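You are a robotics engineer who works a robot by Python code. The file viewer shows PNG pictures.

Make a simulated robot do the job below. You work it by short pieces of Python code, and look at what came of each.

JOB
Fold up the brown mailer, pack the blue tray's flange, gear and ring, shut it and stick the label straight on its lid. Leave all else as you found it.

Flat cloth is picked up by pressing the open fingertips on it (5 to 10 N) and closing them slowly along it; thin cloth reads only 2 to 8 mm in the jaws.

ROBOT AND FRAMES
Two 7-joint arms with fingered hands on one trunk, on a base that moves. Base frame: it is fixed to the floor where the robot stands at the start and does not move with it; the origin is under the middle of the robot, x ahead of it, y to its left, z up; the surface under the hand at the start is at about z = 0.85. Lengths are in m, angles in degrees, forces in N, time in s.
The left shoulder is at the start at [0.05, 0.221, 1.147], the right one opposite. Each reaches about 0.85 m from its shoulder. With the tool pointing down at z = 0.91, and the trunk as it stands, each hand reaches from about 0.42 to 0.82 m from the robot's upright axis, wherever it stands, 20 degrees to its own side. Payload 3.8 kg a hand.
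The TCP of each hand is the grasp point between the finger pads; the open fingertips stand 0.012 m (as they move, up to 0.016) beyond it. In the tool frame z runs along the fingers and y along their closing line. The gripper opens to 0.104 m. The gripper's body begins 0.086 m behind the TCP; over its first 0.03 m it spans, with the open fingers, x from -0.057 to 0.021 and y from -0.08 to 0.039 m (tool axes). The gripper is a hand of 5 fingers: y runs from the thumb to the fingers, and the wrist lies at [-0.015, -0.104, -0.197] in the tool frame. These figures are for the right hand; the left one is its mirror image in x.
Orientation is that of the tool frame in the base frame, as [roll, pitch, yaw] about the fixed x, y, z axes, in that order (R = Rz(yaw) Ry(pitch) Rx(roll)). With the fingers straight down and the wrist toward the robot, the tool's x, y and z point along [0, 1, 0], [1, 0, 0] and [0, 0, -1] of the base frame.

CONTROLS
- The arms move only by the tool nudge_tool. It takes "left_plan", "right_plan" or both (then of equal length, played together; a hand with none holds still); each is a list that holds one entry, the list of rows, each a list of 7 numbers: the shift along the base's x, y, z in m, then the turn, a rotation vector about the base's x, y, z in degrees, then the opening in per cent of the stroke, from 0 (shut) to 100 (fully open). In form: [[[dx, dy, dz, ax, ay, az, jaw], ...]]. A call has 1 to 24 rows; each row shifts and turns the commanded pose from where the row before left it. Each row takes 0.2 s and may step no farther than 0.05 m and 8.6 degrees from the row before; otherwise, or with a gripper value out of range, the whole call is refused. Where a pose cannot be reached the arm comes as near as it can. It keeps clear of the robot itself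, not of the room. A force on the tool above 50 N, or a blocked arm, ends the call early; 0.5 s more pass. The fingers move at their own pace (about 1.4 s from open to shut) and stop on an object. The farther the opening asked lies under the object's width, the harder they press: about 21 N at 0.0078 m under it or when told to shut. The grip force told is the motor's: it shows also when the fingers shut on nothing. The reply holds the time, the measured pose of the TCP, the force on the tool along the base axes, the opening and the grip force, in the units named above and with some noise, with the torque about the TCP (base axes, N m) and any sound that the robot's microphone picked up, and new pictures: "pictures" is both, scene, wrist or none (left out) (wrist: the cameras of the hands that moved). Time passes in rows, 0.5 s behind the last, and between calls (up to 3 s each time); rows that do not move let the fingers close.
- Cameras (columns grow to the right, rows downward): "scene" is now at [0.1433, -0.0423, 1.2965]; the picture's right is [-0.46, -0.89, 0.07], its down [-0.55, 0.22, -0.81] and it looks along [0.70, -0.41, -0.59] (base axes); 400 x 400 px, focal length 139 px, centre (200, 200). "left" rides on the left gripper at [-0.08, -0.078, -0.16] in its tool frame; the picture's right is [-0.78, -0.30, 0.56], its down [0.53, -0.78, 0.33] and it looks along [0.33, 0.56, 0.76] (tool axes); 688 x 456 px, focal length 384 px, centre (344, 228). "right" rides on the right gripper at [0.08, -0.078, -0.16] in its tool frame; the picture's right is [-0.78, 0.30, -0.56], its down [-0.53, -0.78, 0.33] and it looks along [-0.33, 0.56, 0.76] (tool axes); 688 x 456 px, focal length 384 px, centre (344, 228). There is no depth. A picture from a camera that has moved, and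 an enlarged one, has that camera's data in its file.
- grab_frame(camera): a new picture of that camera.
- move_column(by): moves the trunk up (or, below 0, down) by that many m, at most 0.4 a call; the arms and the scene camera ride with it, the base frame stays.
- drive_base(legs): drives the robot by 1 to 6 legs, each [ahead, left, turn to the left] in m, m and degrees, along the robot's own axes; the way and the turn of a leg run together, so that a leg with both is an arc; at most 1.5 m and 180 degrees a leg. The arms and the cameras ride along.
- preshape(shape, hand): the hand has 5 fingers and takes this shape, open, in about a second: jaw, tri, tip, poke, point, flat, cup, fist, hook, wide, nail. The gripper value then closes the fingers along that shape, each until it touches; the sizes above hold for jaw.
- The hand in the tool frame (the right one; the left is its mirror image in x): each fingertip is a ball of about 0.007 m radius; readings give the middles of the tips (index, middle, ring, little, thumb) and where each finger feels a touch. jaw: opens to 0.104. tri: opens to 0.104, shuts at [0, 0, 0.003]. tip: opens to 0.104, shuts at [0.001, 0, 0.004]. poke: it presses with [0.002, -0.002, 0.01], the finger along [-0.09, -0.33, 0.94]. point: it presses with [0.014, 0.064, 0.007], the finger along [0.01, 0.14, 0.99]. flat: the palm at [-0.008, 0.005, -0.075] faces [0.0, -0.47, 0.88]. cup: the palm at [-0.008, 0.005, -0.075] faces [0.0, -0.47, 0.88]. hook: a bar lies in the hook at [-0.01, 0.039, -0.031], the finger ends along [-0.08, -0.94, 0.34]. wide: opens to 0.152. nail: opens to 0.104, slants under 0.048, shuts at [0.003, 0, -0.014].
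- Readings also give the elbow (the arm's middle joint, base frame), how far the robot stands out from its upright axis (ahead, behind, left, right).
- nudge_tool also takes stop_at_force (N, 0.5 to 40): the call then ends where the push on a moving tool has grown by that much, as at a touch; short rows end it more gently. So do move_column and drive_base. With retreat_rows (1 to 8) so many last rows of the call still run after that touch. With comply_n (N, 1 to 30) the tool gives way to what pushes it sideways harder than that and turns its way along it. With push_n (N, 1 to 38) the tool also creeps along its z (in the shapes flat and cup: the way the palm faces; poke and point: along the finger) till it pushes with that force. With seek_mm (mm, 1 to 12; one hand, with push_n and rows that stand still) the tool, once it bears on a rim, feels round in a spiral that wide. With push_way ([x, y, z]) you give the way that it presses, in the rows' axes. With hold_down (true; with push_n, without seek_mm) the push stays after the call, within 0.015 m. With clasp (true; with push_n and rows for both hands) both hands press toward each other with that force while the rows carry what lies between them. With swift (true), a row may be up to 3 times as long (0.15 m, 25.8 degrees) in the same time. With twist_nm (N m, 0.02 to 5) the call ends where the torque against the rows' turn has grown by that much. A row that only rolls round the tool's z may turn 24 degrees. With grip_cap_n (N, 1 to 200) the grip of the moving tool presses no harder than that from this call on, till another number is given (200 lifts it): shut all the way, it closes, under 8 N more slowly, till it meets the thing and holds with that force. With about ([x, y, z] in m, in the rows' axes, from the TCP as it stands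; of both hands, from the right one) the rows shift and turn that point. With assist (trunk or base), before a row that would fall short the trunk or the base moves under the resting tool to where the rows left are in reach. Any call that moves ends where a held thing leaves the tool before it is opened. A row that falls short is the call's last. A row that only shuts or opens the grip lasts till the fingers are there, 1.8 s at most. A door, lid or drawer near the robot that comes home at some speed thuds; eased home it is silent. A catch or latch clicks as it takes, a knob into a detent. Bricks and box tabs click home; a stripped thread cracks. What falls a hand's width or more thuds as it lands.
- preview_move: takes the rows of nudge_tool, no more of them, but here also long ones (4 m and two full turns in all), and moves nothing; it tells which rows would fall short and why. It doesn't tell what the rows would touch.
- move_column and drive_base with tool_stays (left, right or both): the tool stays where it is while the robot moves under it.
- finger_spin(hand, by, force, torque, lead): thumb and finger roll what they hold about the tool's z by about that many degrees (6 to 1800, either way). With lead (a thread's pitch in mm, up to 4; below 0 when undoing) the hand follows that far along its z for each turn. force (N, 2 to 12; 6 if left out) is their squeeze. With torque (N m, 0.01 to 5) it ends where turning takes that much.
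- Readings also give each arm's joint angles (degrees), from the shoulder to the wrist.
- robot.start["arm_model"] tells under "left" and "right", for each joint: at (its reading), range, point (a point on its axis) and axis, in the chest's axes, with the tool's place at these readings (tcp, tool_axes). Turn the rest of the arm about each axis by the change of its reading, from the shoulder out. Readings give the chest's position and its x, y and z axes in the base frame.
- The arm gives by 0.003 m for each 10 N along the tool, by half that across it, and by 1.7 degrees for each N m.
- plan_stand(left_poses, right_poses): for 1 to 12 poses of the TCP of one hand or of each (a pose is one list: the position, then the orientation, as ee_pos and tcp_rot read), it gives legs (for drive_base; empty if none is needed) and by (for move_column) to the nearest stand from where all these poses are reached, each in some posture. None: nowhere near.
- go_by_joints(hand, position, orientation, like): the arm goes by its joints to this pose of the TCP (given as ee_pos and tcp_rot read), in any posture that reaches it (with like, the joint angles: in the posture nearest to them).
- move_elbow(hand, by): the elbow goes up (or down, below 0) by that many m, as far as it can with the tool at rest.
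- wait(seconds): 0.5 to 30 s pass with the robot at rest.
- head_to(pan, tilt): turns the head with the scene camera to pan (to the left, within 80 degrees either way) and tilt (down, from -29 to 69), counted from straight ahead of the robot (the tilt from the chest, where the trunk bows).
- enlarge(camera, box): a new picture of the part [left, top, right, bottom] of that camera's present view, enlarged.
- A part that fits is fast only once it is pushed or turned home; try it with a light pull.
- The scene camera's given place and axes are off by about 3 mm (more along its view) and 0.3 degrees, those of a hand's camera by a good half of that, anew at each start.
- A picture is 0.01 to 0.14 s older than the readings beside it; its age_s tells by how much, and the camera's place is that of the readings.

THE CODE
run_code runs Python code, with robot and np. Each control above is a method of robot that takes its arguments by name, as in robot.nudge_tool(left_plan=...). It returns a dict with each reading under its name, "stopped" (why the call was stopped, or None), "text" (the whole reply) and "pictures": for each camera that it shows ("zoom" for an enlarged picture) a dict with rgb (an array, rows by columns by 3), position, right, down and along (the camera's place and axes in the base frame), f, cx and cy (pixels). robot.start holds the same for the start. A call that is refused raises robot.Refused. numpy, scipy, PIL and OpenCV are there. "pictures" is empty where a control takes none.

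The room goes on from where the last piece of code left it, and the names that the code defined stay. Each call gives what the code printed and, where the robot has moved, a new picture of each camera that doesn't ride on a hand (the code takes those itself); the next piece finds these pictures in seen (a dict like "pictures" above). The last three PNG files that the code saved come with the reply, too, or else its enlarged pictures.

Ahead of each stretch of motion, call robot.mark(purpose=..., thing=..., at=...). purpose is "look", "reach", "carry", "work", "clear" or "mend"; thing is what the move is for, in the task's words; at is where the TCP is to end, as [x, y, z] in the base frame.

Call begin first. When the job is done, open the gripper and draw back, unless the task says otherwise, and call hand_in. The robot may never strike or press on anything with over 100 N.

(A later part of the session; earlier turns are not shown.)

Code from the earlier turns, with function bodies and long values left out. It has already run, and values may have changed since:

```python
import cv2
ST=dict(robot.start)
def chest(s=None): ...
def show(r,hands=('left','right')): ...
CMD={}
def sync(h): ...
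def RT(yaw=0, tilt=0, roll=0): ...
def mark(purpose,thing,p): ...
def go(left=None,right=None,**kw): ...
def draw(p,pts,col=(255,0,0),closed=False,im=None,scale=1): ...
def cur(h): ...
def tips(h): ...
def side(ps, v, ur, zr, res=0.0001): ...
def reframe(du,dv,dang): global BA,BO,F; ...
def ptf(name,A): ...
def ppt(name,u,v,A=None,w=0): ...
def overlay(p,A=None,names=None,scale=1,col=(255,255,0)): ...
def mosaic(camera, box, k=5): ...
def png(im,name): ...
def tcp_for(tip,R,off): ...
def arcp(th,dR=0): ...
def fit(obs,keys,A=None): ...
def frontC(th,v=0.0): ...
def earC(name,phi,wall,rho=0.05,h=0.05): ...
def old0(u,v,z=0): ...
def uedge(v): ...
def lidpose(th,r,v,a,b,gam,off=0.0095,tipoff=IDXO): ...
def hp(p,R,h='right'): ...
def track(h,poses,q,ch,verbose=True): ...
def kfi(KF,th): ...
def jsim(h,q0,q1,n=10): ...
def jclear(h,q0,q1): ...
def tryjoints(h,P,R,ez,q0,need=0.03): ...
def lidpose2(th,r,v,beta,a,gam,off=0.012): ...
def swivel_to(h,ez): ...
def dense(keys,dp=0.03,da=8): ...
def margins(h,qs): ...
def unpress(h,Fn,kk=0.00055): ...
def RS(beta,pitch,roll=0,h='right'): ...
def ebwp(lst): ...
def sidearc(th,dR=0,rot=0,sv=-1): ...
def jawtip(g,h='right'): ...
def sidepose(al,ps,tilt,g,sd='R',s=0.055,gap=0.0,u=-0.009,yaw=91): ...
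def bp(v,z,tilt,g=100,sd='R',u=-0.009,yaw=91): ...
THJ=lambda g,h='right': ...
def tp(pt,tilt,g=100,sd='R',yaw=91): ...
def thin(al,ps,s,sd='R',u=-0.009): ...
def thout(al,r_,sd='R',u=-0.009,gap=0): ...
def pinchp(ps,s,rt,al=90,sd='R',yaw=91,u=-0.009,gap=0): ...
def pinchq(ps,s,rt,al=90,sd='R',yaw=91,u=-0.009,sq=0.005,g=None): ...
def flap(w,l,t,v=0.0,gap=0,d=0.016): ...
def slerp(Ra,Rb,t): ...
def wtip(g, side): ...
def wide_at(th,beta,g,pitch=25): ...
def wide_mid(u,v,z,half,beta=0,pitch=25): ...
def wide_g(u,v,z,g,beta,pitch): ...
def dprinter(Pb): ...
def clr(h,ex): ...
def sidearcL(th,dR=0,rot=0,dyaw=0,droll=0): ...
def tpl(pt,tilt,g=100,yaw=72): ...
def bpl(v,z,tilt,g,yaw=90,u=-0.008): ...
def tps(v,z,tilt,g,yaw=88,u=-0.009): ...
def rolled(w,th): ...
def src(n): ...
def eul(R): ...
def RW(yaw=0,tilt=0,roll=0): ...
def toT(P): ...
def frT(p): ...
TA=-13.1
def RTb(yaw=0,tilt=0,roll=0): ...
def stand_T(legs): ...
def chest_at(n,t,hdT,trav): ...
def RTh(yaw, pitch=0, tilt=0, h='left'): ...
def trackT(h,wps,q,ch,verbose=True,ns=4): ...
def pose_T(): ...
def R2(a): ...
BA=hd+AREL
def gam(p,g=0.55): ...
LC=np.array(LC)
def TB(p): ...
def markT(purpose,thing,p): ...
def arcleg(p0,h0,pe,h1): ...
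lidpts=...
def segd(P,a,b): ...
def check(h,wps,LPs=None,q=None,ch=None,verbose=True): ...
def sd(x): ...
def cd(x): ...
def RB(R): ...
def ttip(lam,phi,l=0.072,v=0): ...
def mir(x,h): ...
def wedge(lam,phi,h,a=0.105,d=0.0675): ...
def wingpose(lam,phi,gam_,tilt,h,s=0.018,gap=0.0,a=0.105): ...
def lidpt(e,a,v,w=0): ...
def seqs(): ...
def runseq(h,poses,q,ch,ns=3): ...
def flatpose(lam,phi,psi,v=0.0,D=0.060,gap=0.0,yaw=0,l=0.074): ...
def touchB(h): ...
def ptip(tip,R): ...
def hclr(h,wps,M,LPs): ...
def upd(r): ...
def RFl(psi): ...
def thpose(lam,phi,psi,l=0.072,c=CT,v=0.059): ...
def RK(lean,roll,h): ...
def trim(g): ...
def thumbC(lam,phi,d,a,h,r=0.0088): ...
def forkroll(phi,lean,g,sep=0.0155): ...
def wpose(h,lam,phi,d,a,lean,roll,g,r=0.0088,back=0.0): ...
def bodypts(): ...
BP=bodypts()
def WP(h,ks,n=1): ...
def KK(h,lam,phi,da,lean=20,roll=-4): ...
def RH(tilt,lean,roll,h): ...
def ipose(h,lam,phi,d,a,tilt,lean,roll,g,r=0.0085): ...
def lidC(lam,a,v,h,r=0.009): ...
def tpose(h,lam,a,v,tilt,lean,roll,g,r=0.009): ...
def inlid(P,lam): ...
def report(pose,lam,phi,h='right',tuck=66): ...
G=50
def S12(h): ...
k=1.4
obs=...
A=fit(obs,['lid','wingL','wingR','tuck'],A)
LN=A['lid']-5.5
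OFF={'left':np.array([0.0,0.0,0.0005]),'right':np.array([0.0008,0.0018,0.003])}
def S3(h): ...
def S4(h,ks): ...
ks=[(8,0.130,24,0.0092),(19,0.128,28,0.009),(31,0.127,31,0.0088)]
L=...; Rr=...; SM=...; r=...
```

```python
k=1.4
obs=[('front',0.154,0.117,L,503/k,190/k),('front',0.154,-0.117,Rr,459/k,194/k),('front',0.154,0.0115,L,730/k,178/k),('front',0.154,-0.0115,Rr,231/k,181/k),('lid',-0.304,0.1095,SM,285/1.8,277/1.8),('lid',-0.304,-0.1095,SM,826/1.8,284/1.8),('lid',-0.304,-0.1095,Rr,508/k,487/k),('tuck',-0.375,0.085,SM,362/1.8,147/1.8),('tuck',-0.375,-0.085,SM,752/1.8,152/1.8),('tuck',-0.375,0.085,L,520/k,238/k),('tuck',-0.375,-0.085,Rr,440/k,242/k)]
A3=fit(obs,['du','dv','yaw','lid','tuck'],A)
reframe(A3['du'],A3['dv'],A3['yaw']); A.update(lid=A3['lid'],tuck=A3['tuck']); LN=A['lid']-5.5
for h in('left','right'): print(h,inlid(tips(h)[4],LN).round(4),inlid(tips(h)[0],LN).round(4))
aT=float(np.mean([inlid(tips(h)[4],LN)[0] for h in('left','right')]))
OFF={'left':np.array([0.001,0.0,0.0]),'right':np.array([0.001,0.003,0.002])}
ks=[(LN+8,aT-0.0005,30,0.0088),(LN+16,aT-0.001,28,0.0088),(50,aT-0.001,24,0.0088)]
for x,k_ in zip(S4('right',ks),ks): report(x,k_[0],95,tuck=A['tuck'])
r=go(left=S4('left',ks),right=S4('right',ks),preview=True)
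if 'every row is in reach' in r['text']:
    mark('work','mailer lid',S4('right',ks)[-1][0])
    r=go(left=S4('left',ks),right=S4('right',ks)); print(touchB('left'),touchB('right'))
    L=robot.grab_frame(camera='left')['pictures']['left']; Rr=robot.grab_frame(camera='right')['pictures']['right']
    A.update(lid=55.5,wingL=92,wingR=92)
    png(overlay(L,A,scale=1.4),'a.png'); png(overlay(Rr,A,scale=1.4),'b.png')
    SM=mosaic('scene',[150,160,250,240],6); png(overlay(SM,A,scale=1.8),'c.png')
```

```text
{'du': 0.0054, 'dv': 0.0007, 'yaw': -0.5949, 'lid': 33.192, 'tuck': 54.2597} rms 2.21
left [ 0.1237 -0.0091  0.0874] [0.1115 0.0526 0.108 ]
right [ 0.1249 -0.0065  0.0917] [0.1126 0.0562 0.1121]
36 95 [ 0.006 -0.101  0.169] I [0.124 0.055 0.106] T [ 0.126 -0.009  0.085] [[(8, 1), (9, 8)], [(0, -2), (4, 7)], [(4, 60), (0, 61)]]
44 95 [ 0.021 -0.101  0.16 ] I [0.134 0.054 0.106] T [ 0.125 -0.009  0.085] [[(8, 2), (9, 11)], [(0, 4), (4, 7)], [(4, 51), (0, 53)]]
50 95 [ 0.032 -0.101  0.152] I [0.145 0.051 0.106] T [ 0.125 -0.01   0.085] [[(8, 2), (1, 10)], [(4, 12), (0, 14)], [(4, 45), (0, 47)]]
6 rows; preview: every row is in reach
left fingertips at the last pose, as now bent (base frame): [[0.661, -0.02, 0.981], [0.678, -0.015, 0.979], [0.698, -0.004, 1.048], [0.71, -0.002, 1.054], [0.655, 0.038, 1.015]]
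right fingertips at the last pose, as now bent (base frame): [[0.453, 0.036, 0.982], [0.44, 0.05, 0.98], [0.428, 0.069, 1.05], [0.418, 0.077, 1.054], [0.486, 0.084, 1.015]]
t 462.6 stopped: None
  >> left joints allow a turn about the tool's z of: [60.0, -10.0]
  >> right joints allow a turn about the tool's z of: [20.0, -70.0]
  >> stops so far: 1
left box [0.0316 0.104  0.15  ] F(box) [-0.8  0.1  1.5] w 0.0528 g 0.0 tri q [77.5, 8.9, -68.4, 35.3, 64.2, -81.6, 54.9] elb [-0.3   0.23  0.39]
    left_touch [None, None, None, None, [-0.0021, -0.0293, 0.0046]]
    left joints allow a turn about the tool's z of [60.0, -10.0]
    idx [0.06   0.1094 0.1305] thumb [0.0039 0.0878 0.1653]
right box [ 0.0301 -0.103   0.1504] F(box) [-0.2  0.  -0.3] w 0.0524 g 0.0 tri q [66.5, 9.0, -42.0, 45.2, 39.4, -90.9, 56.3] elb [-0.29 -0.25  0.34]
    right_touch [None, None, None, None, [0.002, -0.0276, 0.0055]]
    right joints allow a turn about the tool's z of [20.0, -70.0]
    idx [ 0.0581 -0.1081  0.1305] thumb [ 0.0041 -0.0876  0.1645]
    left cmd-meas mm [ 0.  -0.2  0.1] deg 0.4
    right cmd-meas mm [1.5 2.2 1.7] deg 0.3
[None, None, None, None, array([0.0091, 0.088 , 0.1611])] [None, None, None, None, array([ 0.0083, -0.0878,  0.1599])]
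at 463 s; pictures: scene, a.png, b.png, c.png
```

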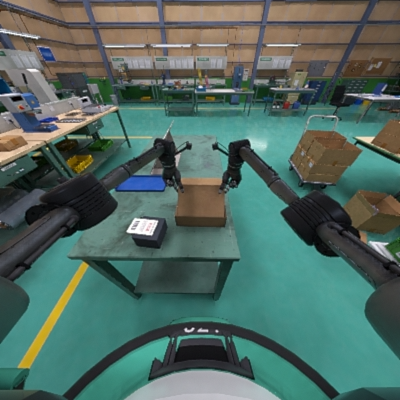

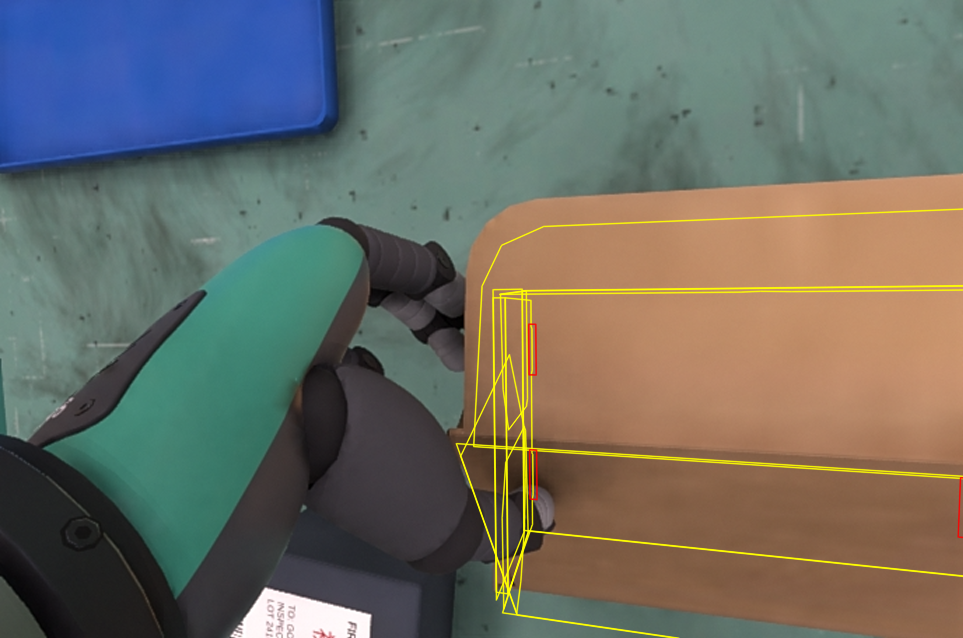

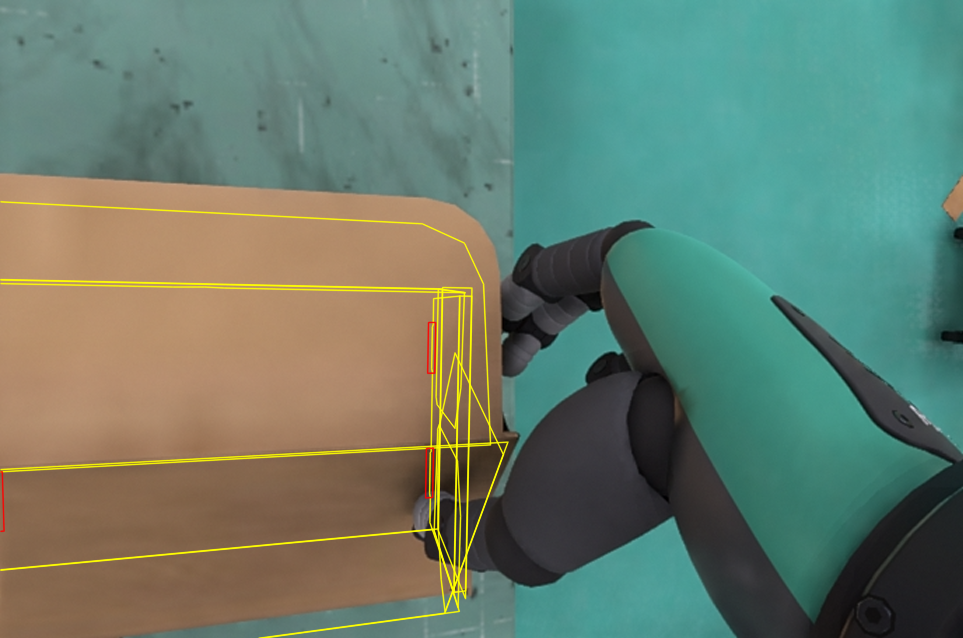

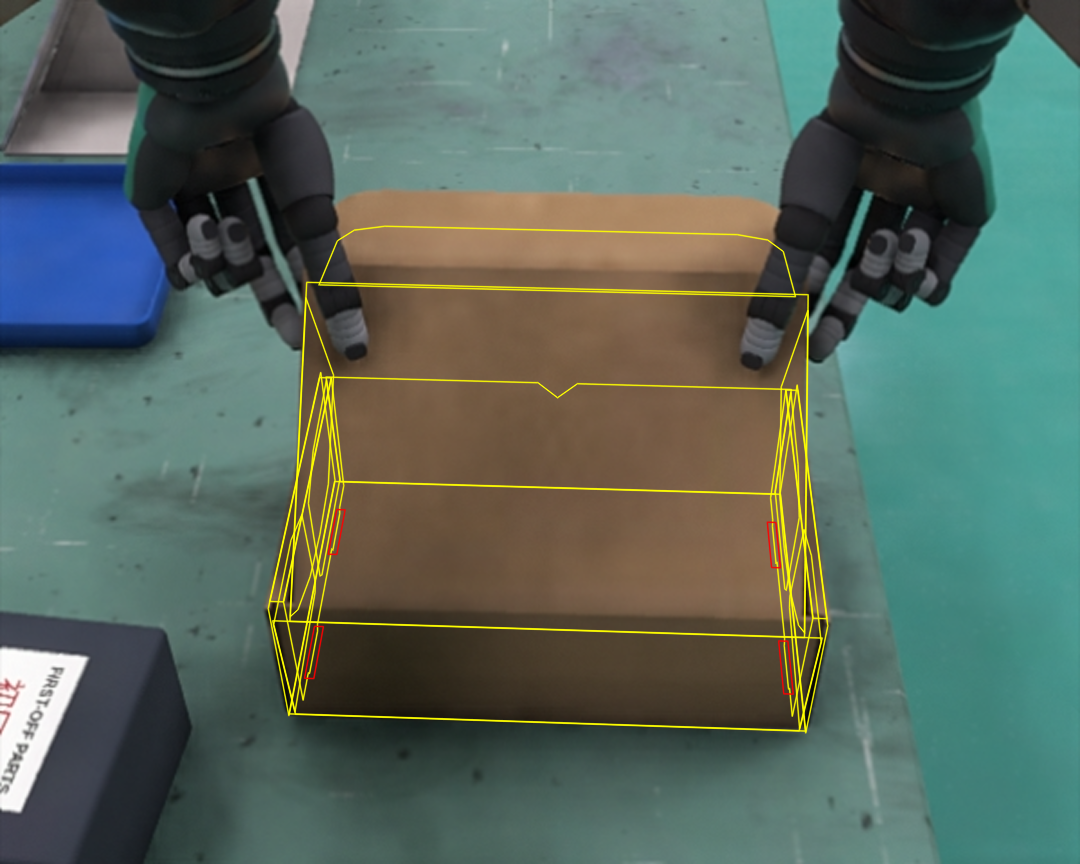

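```python
png(cv2.resize(gam(SM,0.55),None,fx=2.2,fy=2.2,interpolation=cv2.INTER_CUBIC),'a.png')
png(np.vstack([cv2.resize(gam(L,0.7),None,fx=1.4,fy=1.4),cv2.resize(gam(Rr,0.7),None,fx=1.4,fy=1.4)]),'b.png')
```

```text
at 463 s; pictures: a.png, b.png
```

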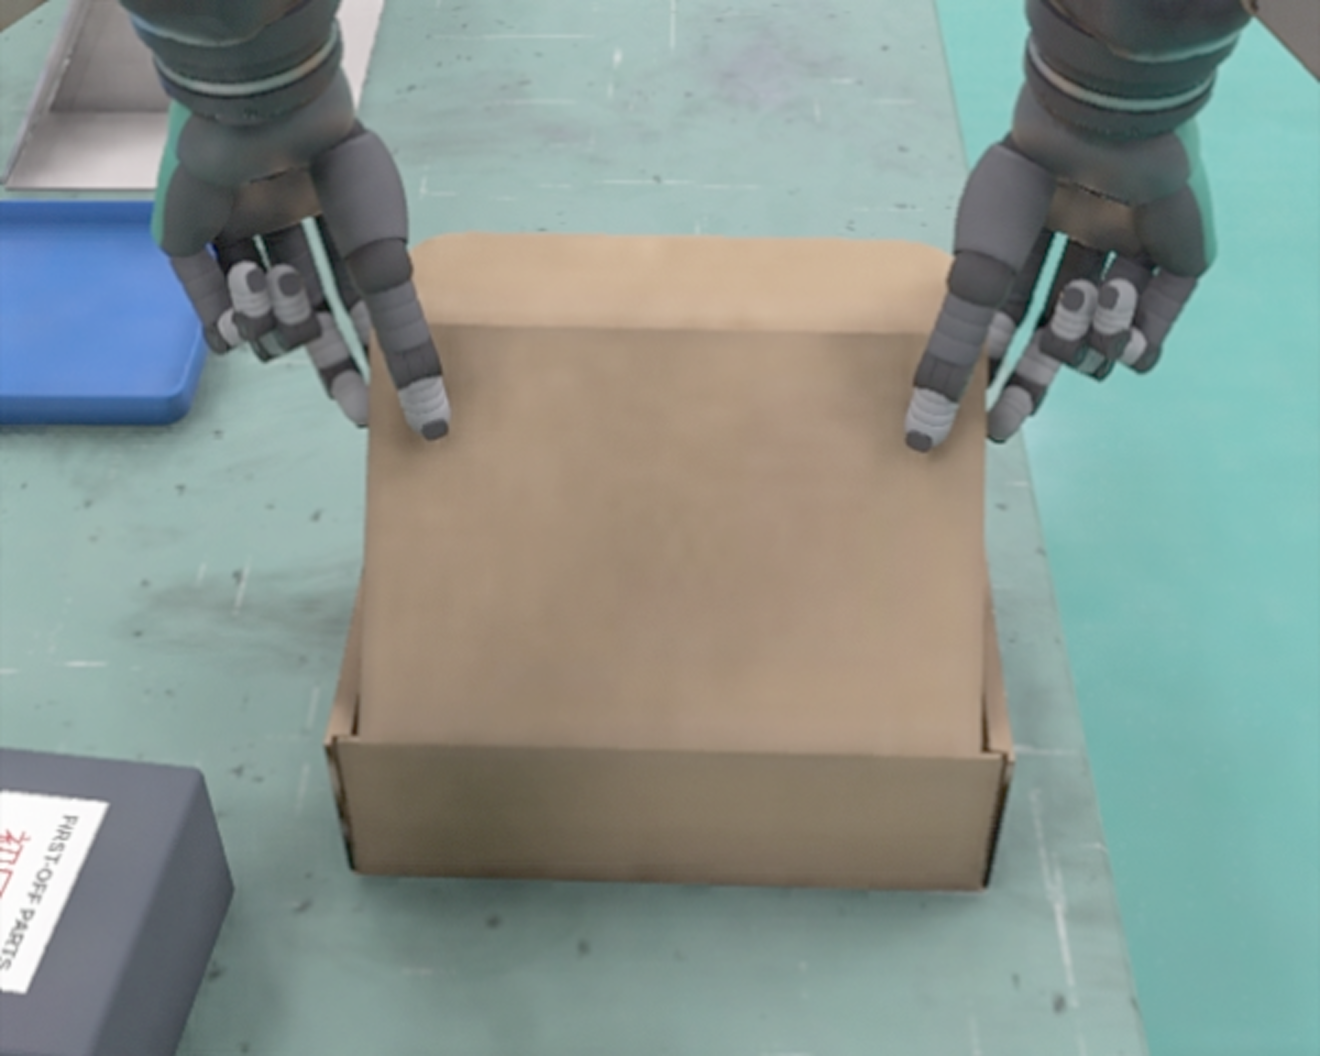

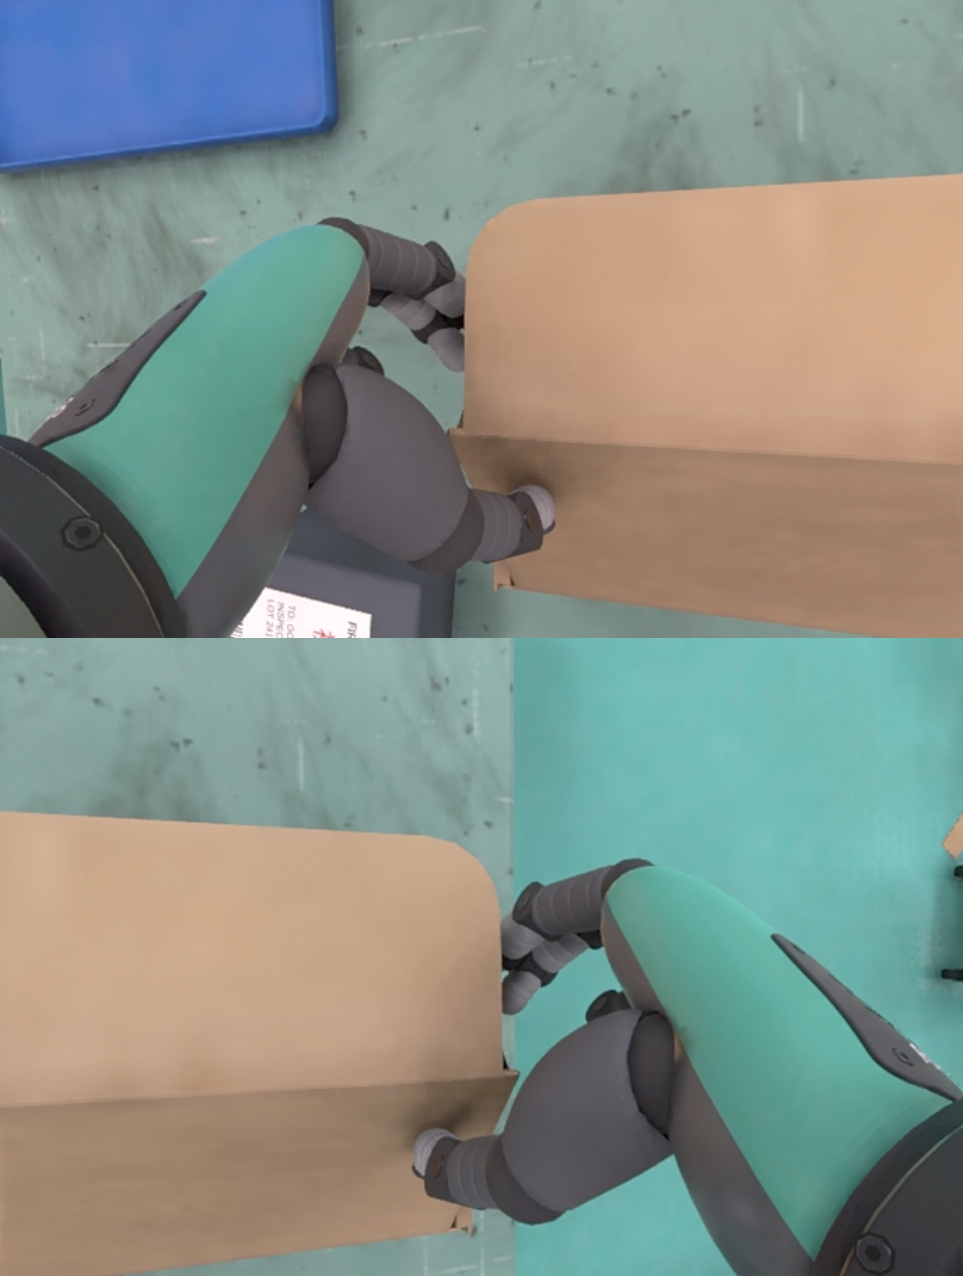

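```python
k=1.4; s=2.2
obs=[('base',-0.0785,0.119,SM,353/s,871/s),('base',-0.0785,-0.119,SM,987/s,886/s),('back',-0.156,0.117,SM,334/s,738/s),('back',-0.156,-0.117,SM,1005/s,755/s),
('back',-0.156,0.117,L,498/k,589/k),('back',-0.156,-0.117,Rr,470/k,(1232-638)/k),('outL',-0.078,0.199,SM,326/s,745/s),('outR',-0.078,-0.199,SM,1014/s,760/s),
('lid',-0.304,0.1095,L,449/k,431/k),('lid',-0.304,-0.1095,Rr,518/k,(1073-638)/k),('tuck',-0.375,0.085,SM,465/s,234/s),('tuck',-0.375,-0.085,SM,905/s,241/s),('tuck',-0.375,0.085,L,535/k,199/k),('tuck',-0.375,-0.085,Rr,427/k,(836-638)/k)]
A3=fit(obs,['du','dv','yaw','back','lid','tuck'],A)
print(ppt('back',-0.155,0,A3),ppt('lid',-0.304,0,A3),ppt('tuck',-0.375,0,A3),ppt('front',0.154,0,A3))
png(overlay(SM,A3,scale=1.8),'a.png'); png(np.vstack([overlay(L,A3,scale=1.4),overlay(Rr,A3,scale=1.4)]),'b.png')
```

```text
{'du': 0.0022, 'dv': 0.0, 'yaw': -0.0895, 'back': 91.7115, 'lid': 44.2949, 'tuck': 52.6889} rms 2.35
[-0.07249464  0.00014027  0.0794652 ] [ 3.46983315e-02 -2.70775895e-05  1.82957418e-01] [ 1.05151296e-01 -1.37068930e-04  1.71377989e-01] [ 7.78317506e-02 -9.44175897e-05  7.84882725e-02]
at 463 s; pictures: a.png, b.png
```

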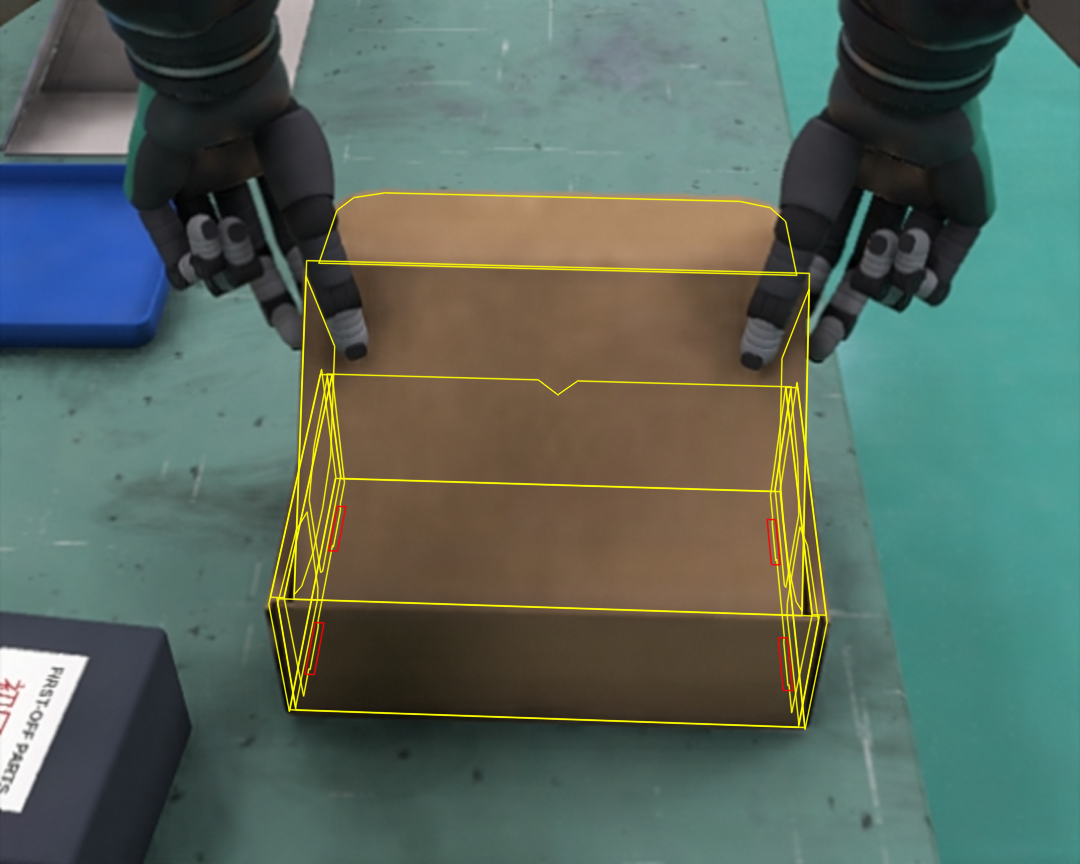

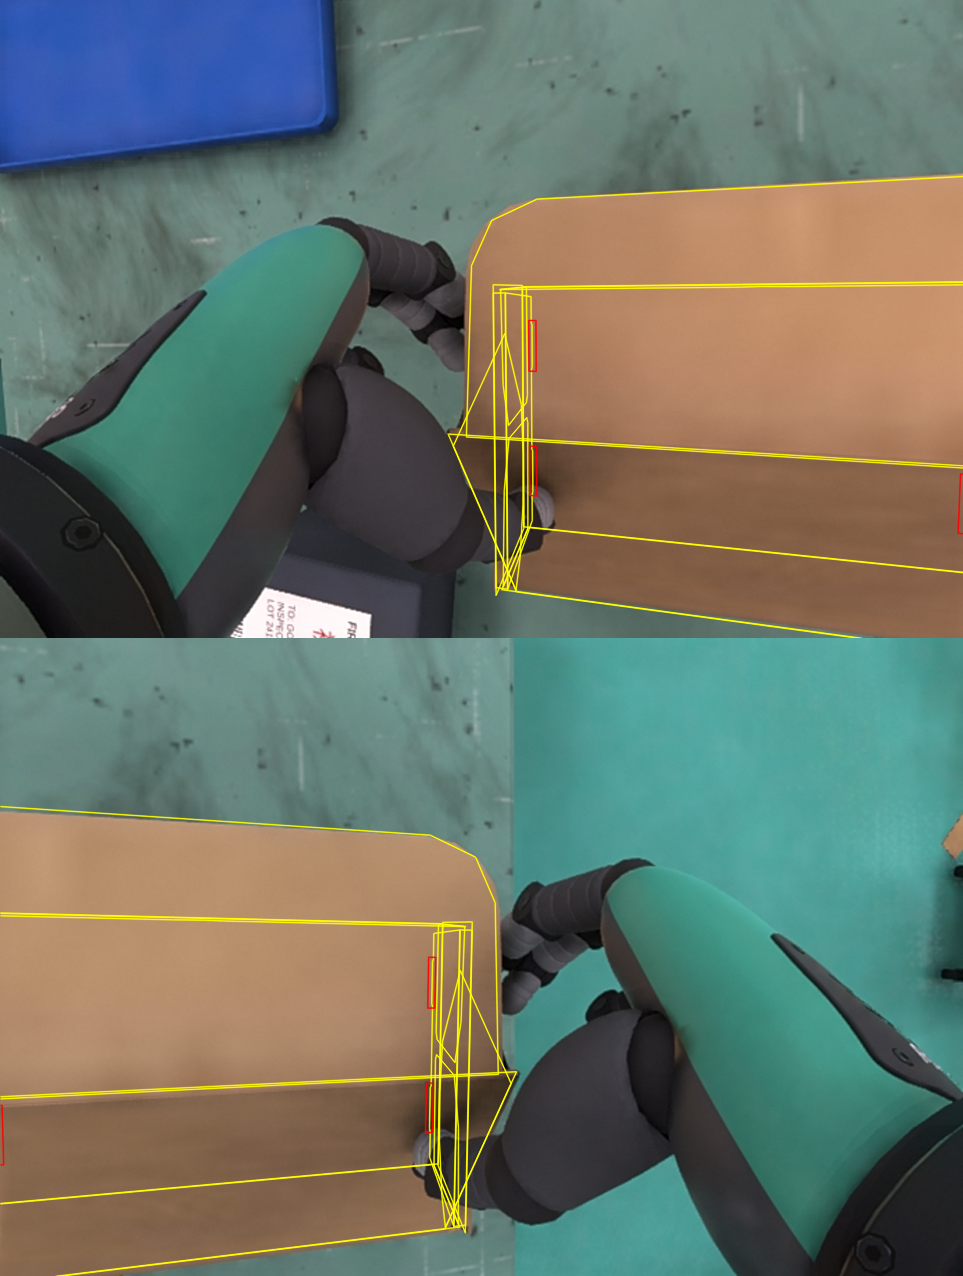

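```python
reframe(A3['du'],A3['dv'],A3['yaw']); A.update(back=91.7,lid=44.3,tuck=52.7); HU=-0.0747; HZ=0.0795
pl=cur('left')
mark('clear','mailer lid',pl+[0.08,0.125,0.045])
r=go(left=[(pl+[-0.004,0.012,0.012],None,G,1),(pl+[-0.002,0.028,0.045],None,G,1)])
r=robot.drive_base(legs=[[0.082,0.10,0]],tool_stays='right'); show(r); sync('left'); sync('right'); print(pose_T(),touchB('right'))
L=robot.grab_frame(camera='left')['pictures']['left']; Rr=robot.grab_frame(camera='right')['pictures']['right']
png(np.vstack([overlay(L,A,scale=1.4),overlay(Rr,A,scale=1.4)]),'a.png')
SM=mosaic('scene',[125,160,285,270],6); png(overlay(SM,A,scale=1.3),'b.png')
```

```text
t 463.5 stopped: None
  >> left joints allow a turn about the tool's z of: [70.0, -20.0]
  >> stops so far: 1
left box [0.0279 0.1317 0.1964] F(box) [-0.5 -0.1 -0.7] w 0.0522 g 0.2 tri q [79.9, 14.6, -66.3, 42.0, 64.8, -87.0, 55.1] elb [-0.3   0.26  0.4 ]
    left joints allow a turn about the tool's z of [70.0, -20.0]
    idx [0.0563 0.1371 0.177 ] thumb [0.0019 0.1167 0.21  ]
    left cmd-meas mm [-0.7  0.1 -1.3] deg 0.4
t 466.6 stopped: None
  >> stops so far: 1
left box [0.1028 0.2397 0.1944] F(box) [-0.5  0.4 -0.3] w 0.0522 g 0.1 tri q [79.9, 14.4, -66.3, 41.7, 64.9, -86.9, 54.9] elb [-0.22  0.37  0.4 ]
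    idx [0.1312 0.2452 0.1749] thumb [0.0769 0.2247 0.2081]
right box [ 0.0276 -0.0978  0.1482] F(box) [-1.5  0.  -0.1] w 0.0528 g 0.1 tri q [48.9, 31.9, -35.2, 81.3, 46.0, -100.0, 59.6] elb [-0.28 -0.27  0.29]
    right_touch [None, None, None, None, [0.0021, -0.0281, 0.0052]]
    idx [ 0.0557 -0.1028  0.1283] thumb [ 0.0016 -0.0825  0.1623]
(array([0.64591485, 0.7023761 ]), -89.10000000000001) [None, None, None, None, array([ 0.0055, -0.0825,  0.1582])]
at 467 s; pictures: scene, a.png, b.png
```

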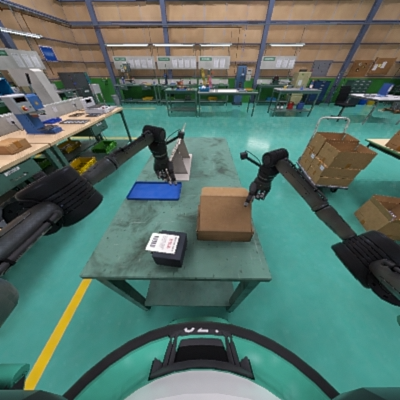

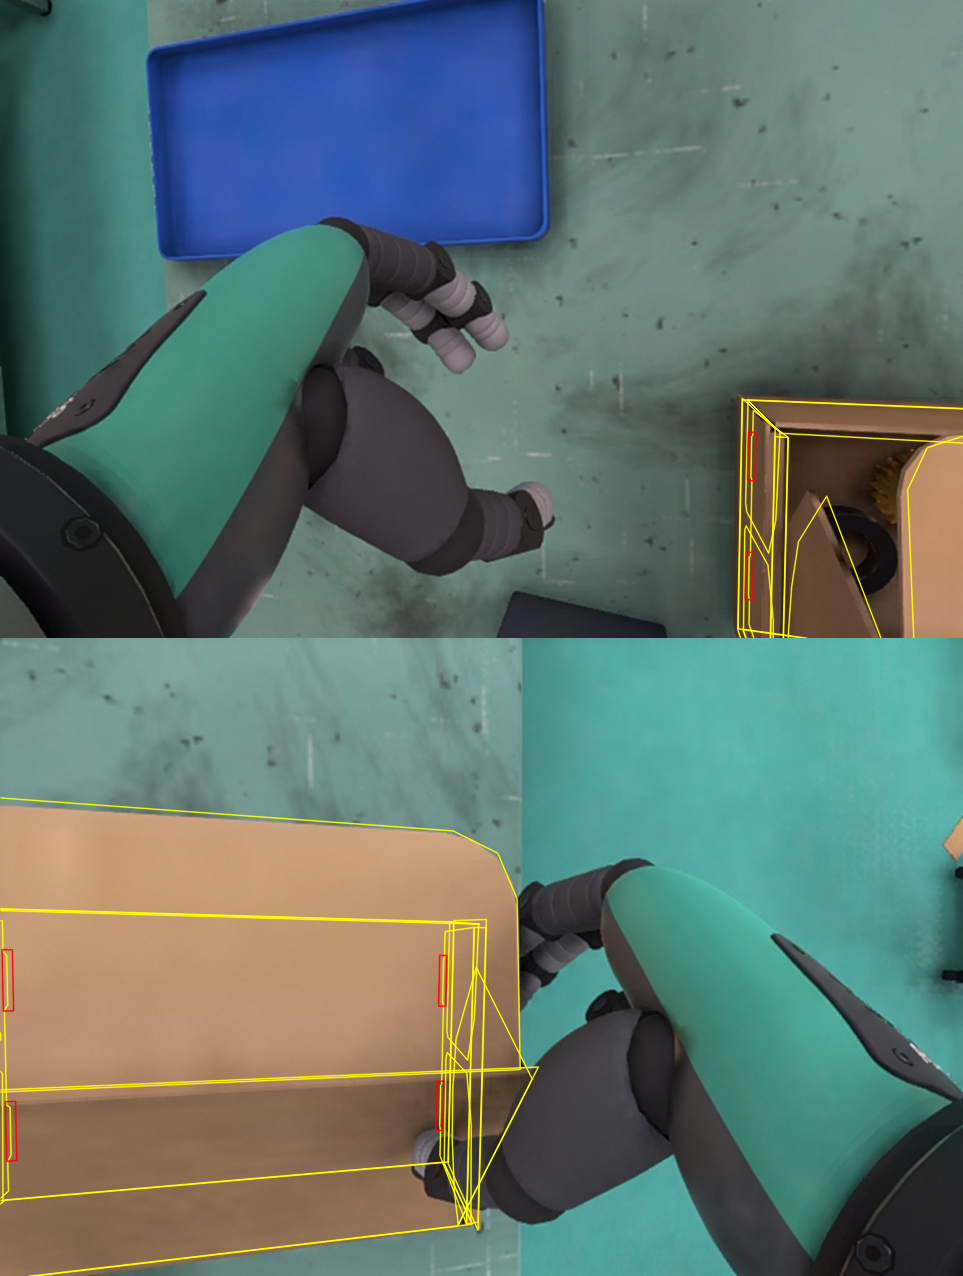

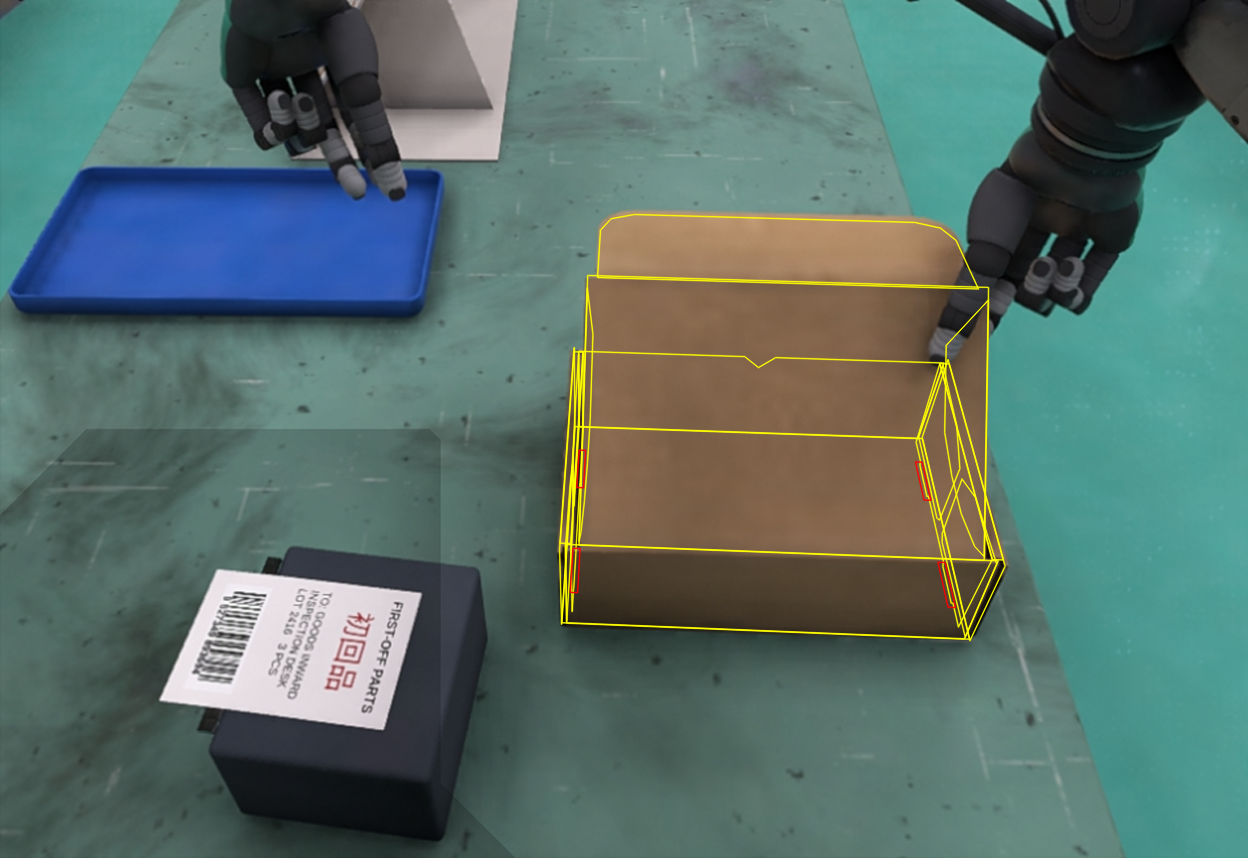

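```python
def lid2box(e,a,w,v=0): return np.array([HU+a*cd(e)-w*sd(e),v,HZ+a*sd(e)+w*cd(e)])
GT=76; VT=-0.015
def tuckpose(e,phi,l,wT=0.012,r=0.0085,g=GT):
    S=(0.007+0.052*g/100)+(0.008+0.0515*g/100)
    aF=0.149+l*cd(phi)+r*sd(phi); wF=-l*sd(phi)+r*cd(phi)
    ang=np.degrees(np.arcsin((wT-wF)/S)); R=RT(0,ang-e+0.9)
    return (tcp_for(lid2box(e,aF,wF,VT),R,[0,0.007+0.052*g/100,0.0038]),R,g),ang-e,aF-S*cd(ang)
def report2(pose,e,phi,h='right'):
    p,R,g=pose[:3]; M=trim(g); pts=p+np.array([mir(m[:3],h) for m in M])@RB(R).T
    A2=dict(A); A2.update(lid=90-e-(A['back']-90),tuck=phi); o=[]
    for P in(lidpts(A2,('lid',)),lidpts(A2,('tuck',)),BP):
        d=np.array([np.linalg.norm(P-x,axis=1).min() for x in pts])-M[:,3]; i=np.argsort(d)[:2]; o.append([(int(j),round(float(d[j])*1000)) for j in i])
    print(e,phi,p.round(3),'tip',ppt('tuck',-0.375,0,A2).round(3)[[0,2]],'I',pts[0].round(3)[[0,2]],'T',pts[8].round(3)[[0,2]],o)
TK=[(48,53,0.052),(46,70,0.051),(44,86,0.05),(42,101,0.049),(39,114,0.048),(32,114,0.048),(25,114,0.048)]
for e,ph,l in TK:
    ps,tl,aT=tuckpose(e,ph,l); print('tilt',round(tl,1),'aT',round(aT,3),end=' '); report2(ps,e,ph)
ps=[(cur('right'),CMD['right'][1]),(np.array([0.04,-0.11,0.21]),RH(10,15,-15,'right'))]+[tuckpose(*t)[0][:2] for t in TK]
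qs,er,el=runseq('right',ps,np.array(ST['right_joint angles']),chest()); print('err',er.max().round(4),'min',qs.min(0).round(0),'max',qs.max(0).round(0),'elbz',el[:,2].min().round(2))
LB=np.array([TB(c) for c in LC]); print(LB.round(4),BA-TA)
ax=(LB[0]+LB[1]-LB[2]-LB[3])/2; LY=np.degrees(np.arctan2(ax[1],ax[0])); endc=(LB[2]+LB[3])/2; print(LY,endc)
ps=[(cur('left'),CMD['left'][1]),(np.array([0.02,0.30,0.17]),RT(-85,-15)),(endc+[0,0.05,0.03],RT(LY,-55)),(endc+[0,-0.01,0],RT(LY,-55)),(endc+[0,-0.02,0.1],RT(LY,-55)),(np.array([-0.045,0,0.15]),RT(0,-55)),(np.array([-0.045,0,0.105]),RT(0,-55))]
track('left',ps[:1],np.array(ST['left_joint angles']),chest())
qs,er,el=runseq('left',ps,np.array(ST['left_joint angles']),chest(),5)
for i in range(0,len(qs),5): print(qs[i].round(0),er[i].round(4),el[i].round(2))
```

```text
tilt -16.9 aT 0.107 48 53 [ 0.032 -0.015  0.185] tip [0.096 0.183] I [0.077 0.194] T [-0.013  0.17 ] [[(8, 7), (9, 24)], [(4, 2), (0, 3)], [(4, 107), (0, 108)]]
tilt -8.5 aT 0.1 46 70 [ 0.032 -0.015  0.171] tip [0.094 0.157] I [0.079 0.174] T [-0.014  0.163] [[(8, 6), (9, 23)], [(4, 2), (0, 3)], [(4, 87), (0, 88)]]
tilt -3.1 aT 0.09 44 86 [ 0.029 -0.015  0.158] tip [0.085 0.134] I [0.075 0.156] T [-0.018  0.154] [[(8, 7), (12, 19)], [(4, 2), (0, 3)], [(4, 69), (0, 70)]]
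tilt -0.8 aT 0.078 42 101 [ 0.022 -0.015  0.145] tip [0.072 0.117] I [0.069 0.142] T [-0.025  0.143] [[(12, 6), (8, 7)], [(4, 2), (0, 3)], [(4, 55), (0, 56)]]
tilt 0.3 aT 0.065 39 114 [ 0.015 -0.015  0.134] tip [0.059 0.103] I [0.062 0.129] T [-0.032  0.132] [[(12, -6), (13, 3)], [(12, -5), (4, 2)], [(4, 44), (0, 45)]]
tilt 7.3 aT 0.065 32 114 [ 0.021 -0.015  0.122] tip [0.061 0.087] I [0.067 0.112] T [-0.026  0.127] [[(12, -6), (13, 3)], [(12, -5), (4, 2)], [(4, 27), (0, 27)]]
tilt 14.3 aT 0.065 25 114 [ 0.026 -0.015  0.11 ] tip [0.061 0.07 ] I [0.07  0.095] T [-0.02  0.12] [[(12, -6), (13, 3)], [(12, -5), (4, 2)], [(4, 9), (0, 10)]]
err 0.0 min [  40.   27.  -48.   81.   11. -100.   42.] max [ 49.  40. -32. 113.  46. -77.  59.] elbz 0.26
[[-0.1827  0.1995  0.0754]
 [-0.1067  0.1933  0.075 ]
 [-0.0967  0.3065  0.0747]
 [-0.1729  0.3135  0.0749]] -91.69772820027187
-94.97915786947463 [-0.13477037  0.31000717  0.0748321 ]
0 [ 80.  14. -66.  41.  65. -87.  55.] 0.0 0.0 elb [-0.22  0.37  0.4 ] wr [0.09 0.28 0.41]
[ 80.  14. -66.  41.  65. -87.  55.] 0.0 [-0.22  0.37  0.4 ]
[ 55.  38. -43.  63. 105. -82. -77.] 0.0 [-0.31  0.48  0.32]
[  26.   42.  -26.   54.  138. -105. -108.] 0.0 [-0.4   0.5   0.25]
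[  24.   38.  -28.   58.  135.  -98. -109.] 0.0 [-0.4   0.48  0.23]
[ 20.  46. -23.  80. 141. -90. -95.] 0.0 [-0.43  0.52  0.25]
[   2.   -5.  -51.   95.   93.   49. -100.] 0.0 [-0.48  0.26  0.15]
[  4.  -4. -53.  87.  88.  50. -90.] 0.0 [-0.48  0.27  0.15]
at 467 s; pictures: none, as the robot has not moved
```

```python
pr=cur('right')
wr=[(pr+[-0.003,-0.02,0.008],None,G,1),(np.array([0.03,-0.122,0.205]),RH(12,16,-20,'right'),G,3),(np.array([0.032,-0.06,0.232]),RH(-6,6,-8,'right'),G,4)]
wl=[(np.array([0.02,0.30,0.17]),RT(-80,-12),G,8)]
r=go(left=wl,right=wr,preview=True)
if 'every row is in reach' in r['text']:
    mark('reach','mailer tuck flap',tuckpose(48,53,0.052)[0][0])
    r=go(left=wl,right=wr)
    r=robot.preshape(shape='jaw',hand='right'); upd(r); CMD['right'][2]=100; print(ST['right_fingertips'])
    L=robot.grab_frame(camera='left')['pictures']['left']; Rr=robot.grab_frame(camera='right')['pictures']['right']
    png(np.vstack([overlay(L,A,scale=1.4),overlay(Rr,A,scale=1.4)]),'a.png')
    SM=mosaic('scene',[180,160,285,250],6); png(overlay(SM,A,scale=1.8),'b.png')
```

```text
15 rows; preview: every row is in reach
left fingertips at the last pose, as now bent (base frame): [[0.823, -0.021, 1.024], [0.821, -0.038, 1.024], [0.871, -0.059, 1.074], [0.873, -0.071, 1.08], [0.888, -0.035, 1.011]]
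right fingertips at the last pose, as now bent (base frame): [[0.5, 0.014, 1.085], [0.483, 0.021, 1.083], [0.48, 0.072, 1.136], [0.468, 0.078, 1.141], [0.517, 0.079, 1.079]]
t 470.0 stopped: None
  >> left joints allow a turn about the tool's z of: [60.0, -240.0]
  >> right joints allow a turn about the tool's z of: [120.0, -210.0]
  >> stops so far: 1
left box [0.0214 0.2996 0.1698] F(box) [-0.3  0.2  0.6] w 0.0522 g 0.0 tri q [54.9, 40.9, -45.5, 68.7, 104.2, -76.9, -70.3] elb [-0.31  0.5   0.32]
    left joints allow a turn about the tool's z of [60.0, -240.0]
    idx [0.0183 0.265  0.1731] thumb [0.0164 0.3305 0.1594]
right box [ 0.0313 -0.0616  0.2341] F(box) [-0.3 -0.3  0. ] w 0.0524 g 0.2 tri q [44.0, 40.3, -37.9, 111.8, 29.6, -86.5, 55.0] elb [-0.3  -0.3   0.29]
    right joints allow a turn about the tool's z of [120.0, -210.0]
    idx [ 0.0657 -0.0571  0.2337] thumb [-0.001  -0.0562  0.228 ]
    left cmd-meas mm [-1.4  0.4  0.2] deg 0.4
    right cmd-meas mm [ 0.7  1.6 -2.1] deg 0.3
[[0.0053, 0.0577, 0.0032], [-0.0119, 0.0585, 0.0043], [-0.0277, 0.0546, 0.0015], [-0.0432, 0.0493, -0.0149], [0.0003, -0.0599, 0.0017]]
at 471 s; pictures: scene, a.png, b.png
```

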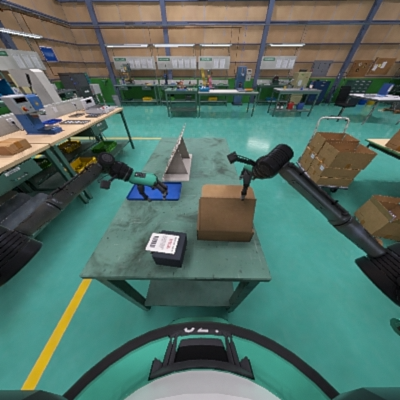

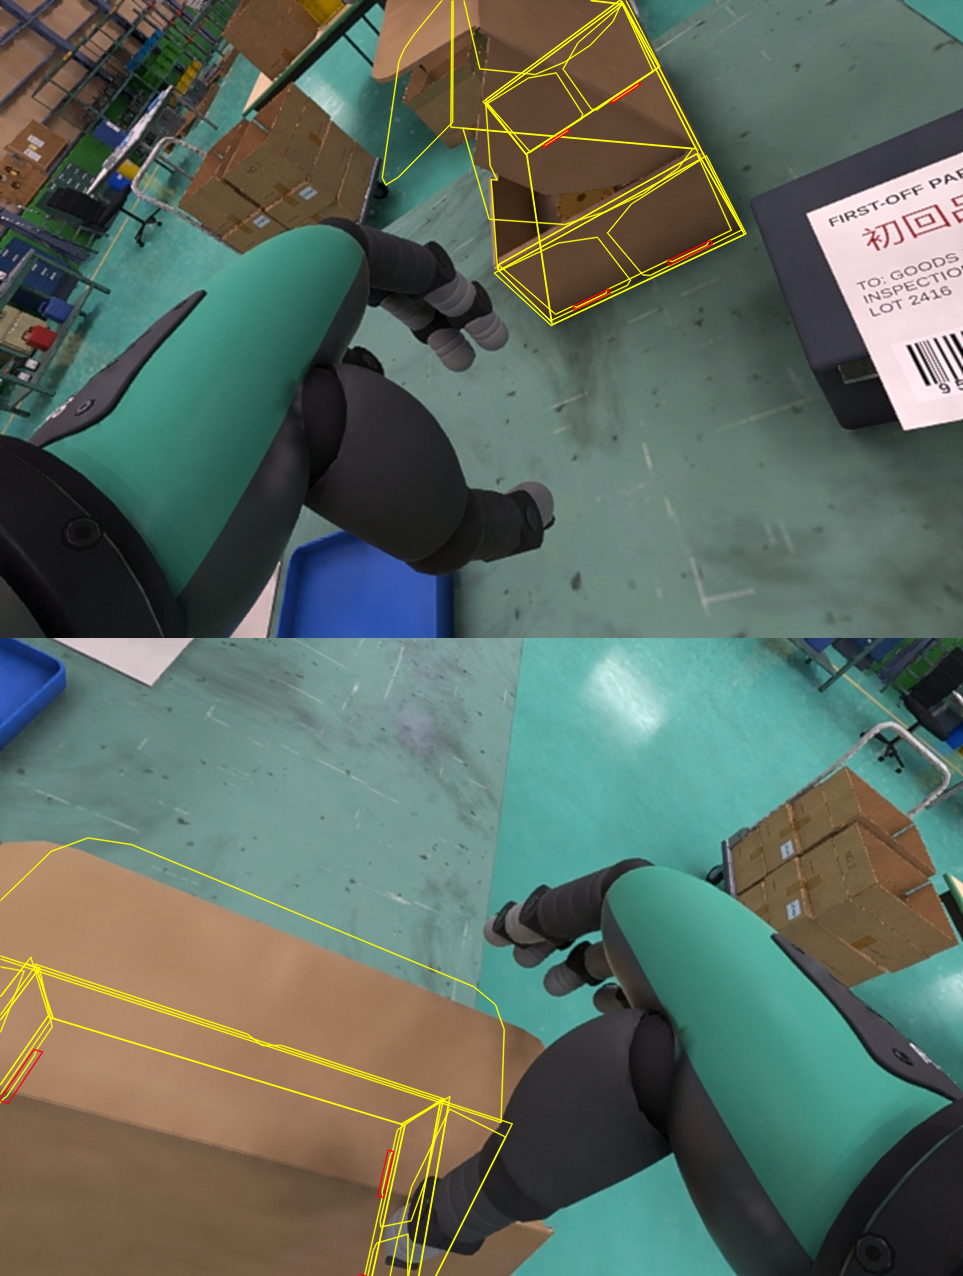

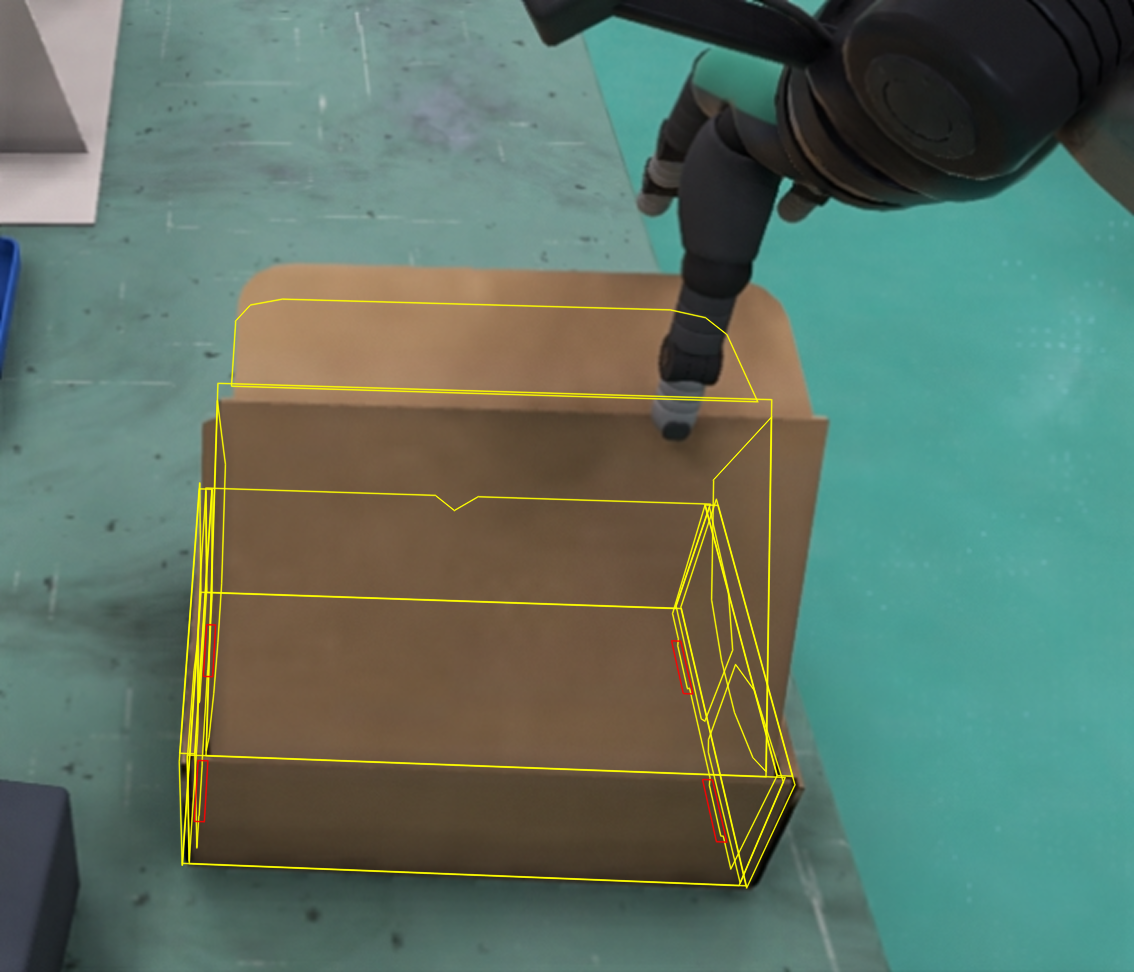

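```python
k=1.4
obs=[('lid',-0.304,-0.1095,SM,829/1.8,419/1.8),('lid',-0.304,0.1095,SM,219/1.8,400/1.8),('lid',-0.304,-0.1095,Rr,553/k,(1231-638)/k),('tuck',-0.375,0.085,SM,288/1.8,264/1.8),('back',-0.156,-0.117,SM,793/1.8,785/1.8),('back',-0.156,0.117,SM,186/1.8,760/1.8)]
A3=fit(obs,['back','lid','tuck'],A); print(180-A3['back']-A3['lid'])
Z=mosaic('left',[250,0,560,240],4); png(gam(Z,0.6),'a.png')
SM2=mosaic('scene',[180,160,285,250],6); png(cv2.resize(gam(SM2,0.55),None,fx=2,fy=2,interpolation=cv2.INTER_CUBIC),'b.png'); print(tips('right').round(3))
```

```text
{'back': 91.9358, 'lid': 21.3494, 'tuck': 57.7199} rms 2.16
66.71475129779924
[[ 0.089 -0.064  0.237]
 [ 0.088 -0.081  0.234]
 [ 0.082 -0.096  0.234]
 [ 0.073 -0.113  0.248]
 [-0.028 -0.053  0.227]]
at 471 s; pictures: a.png, b.png
```

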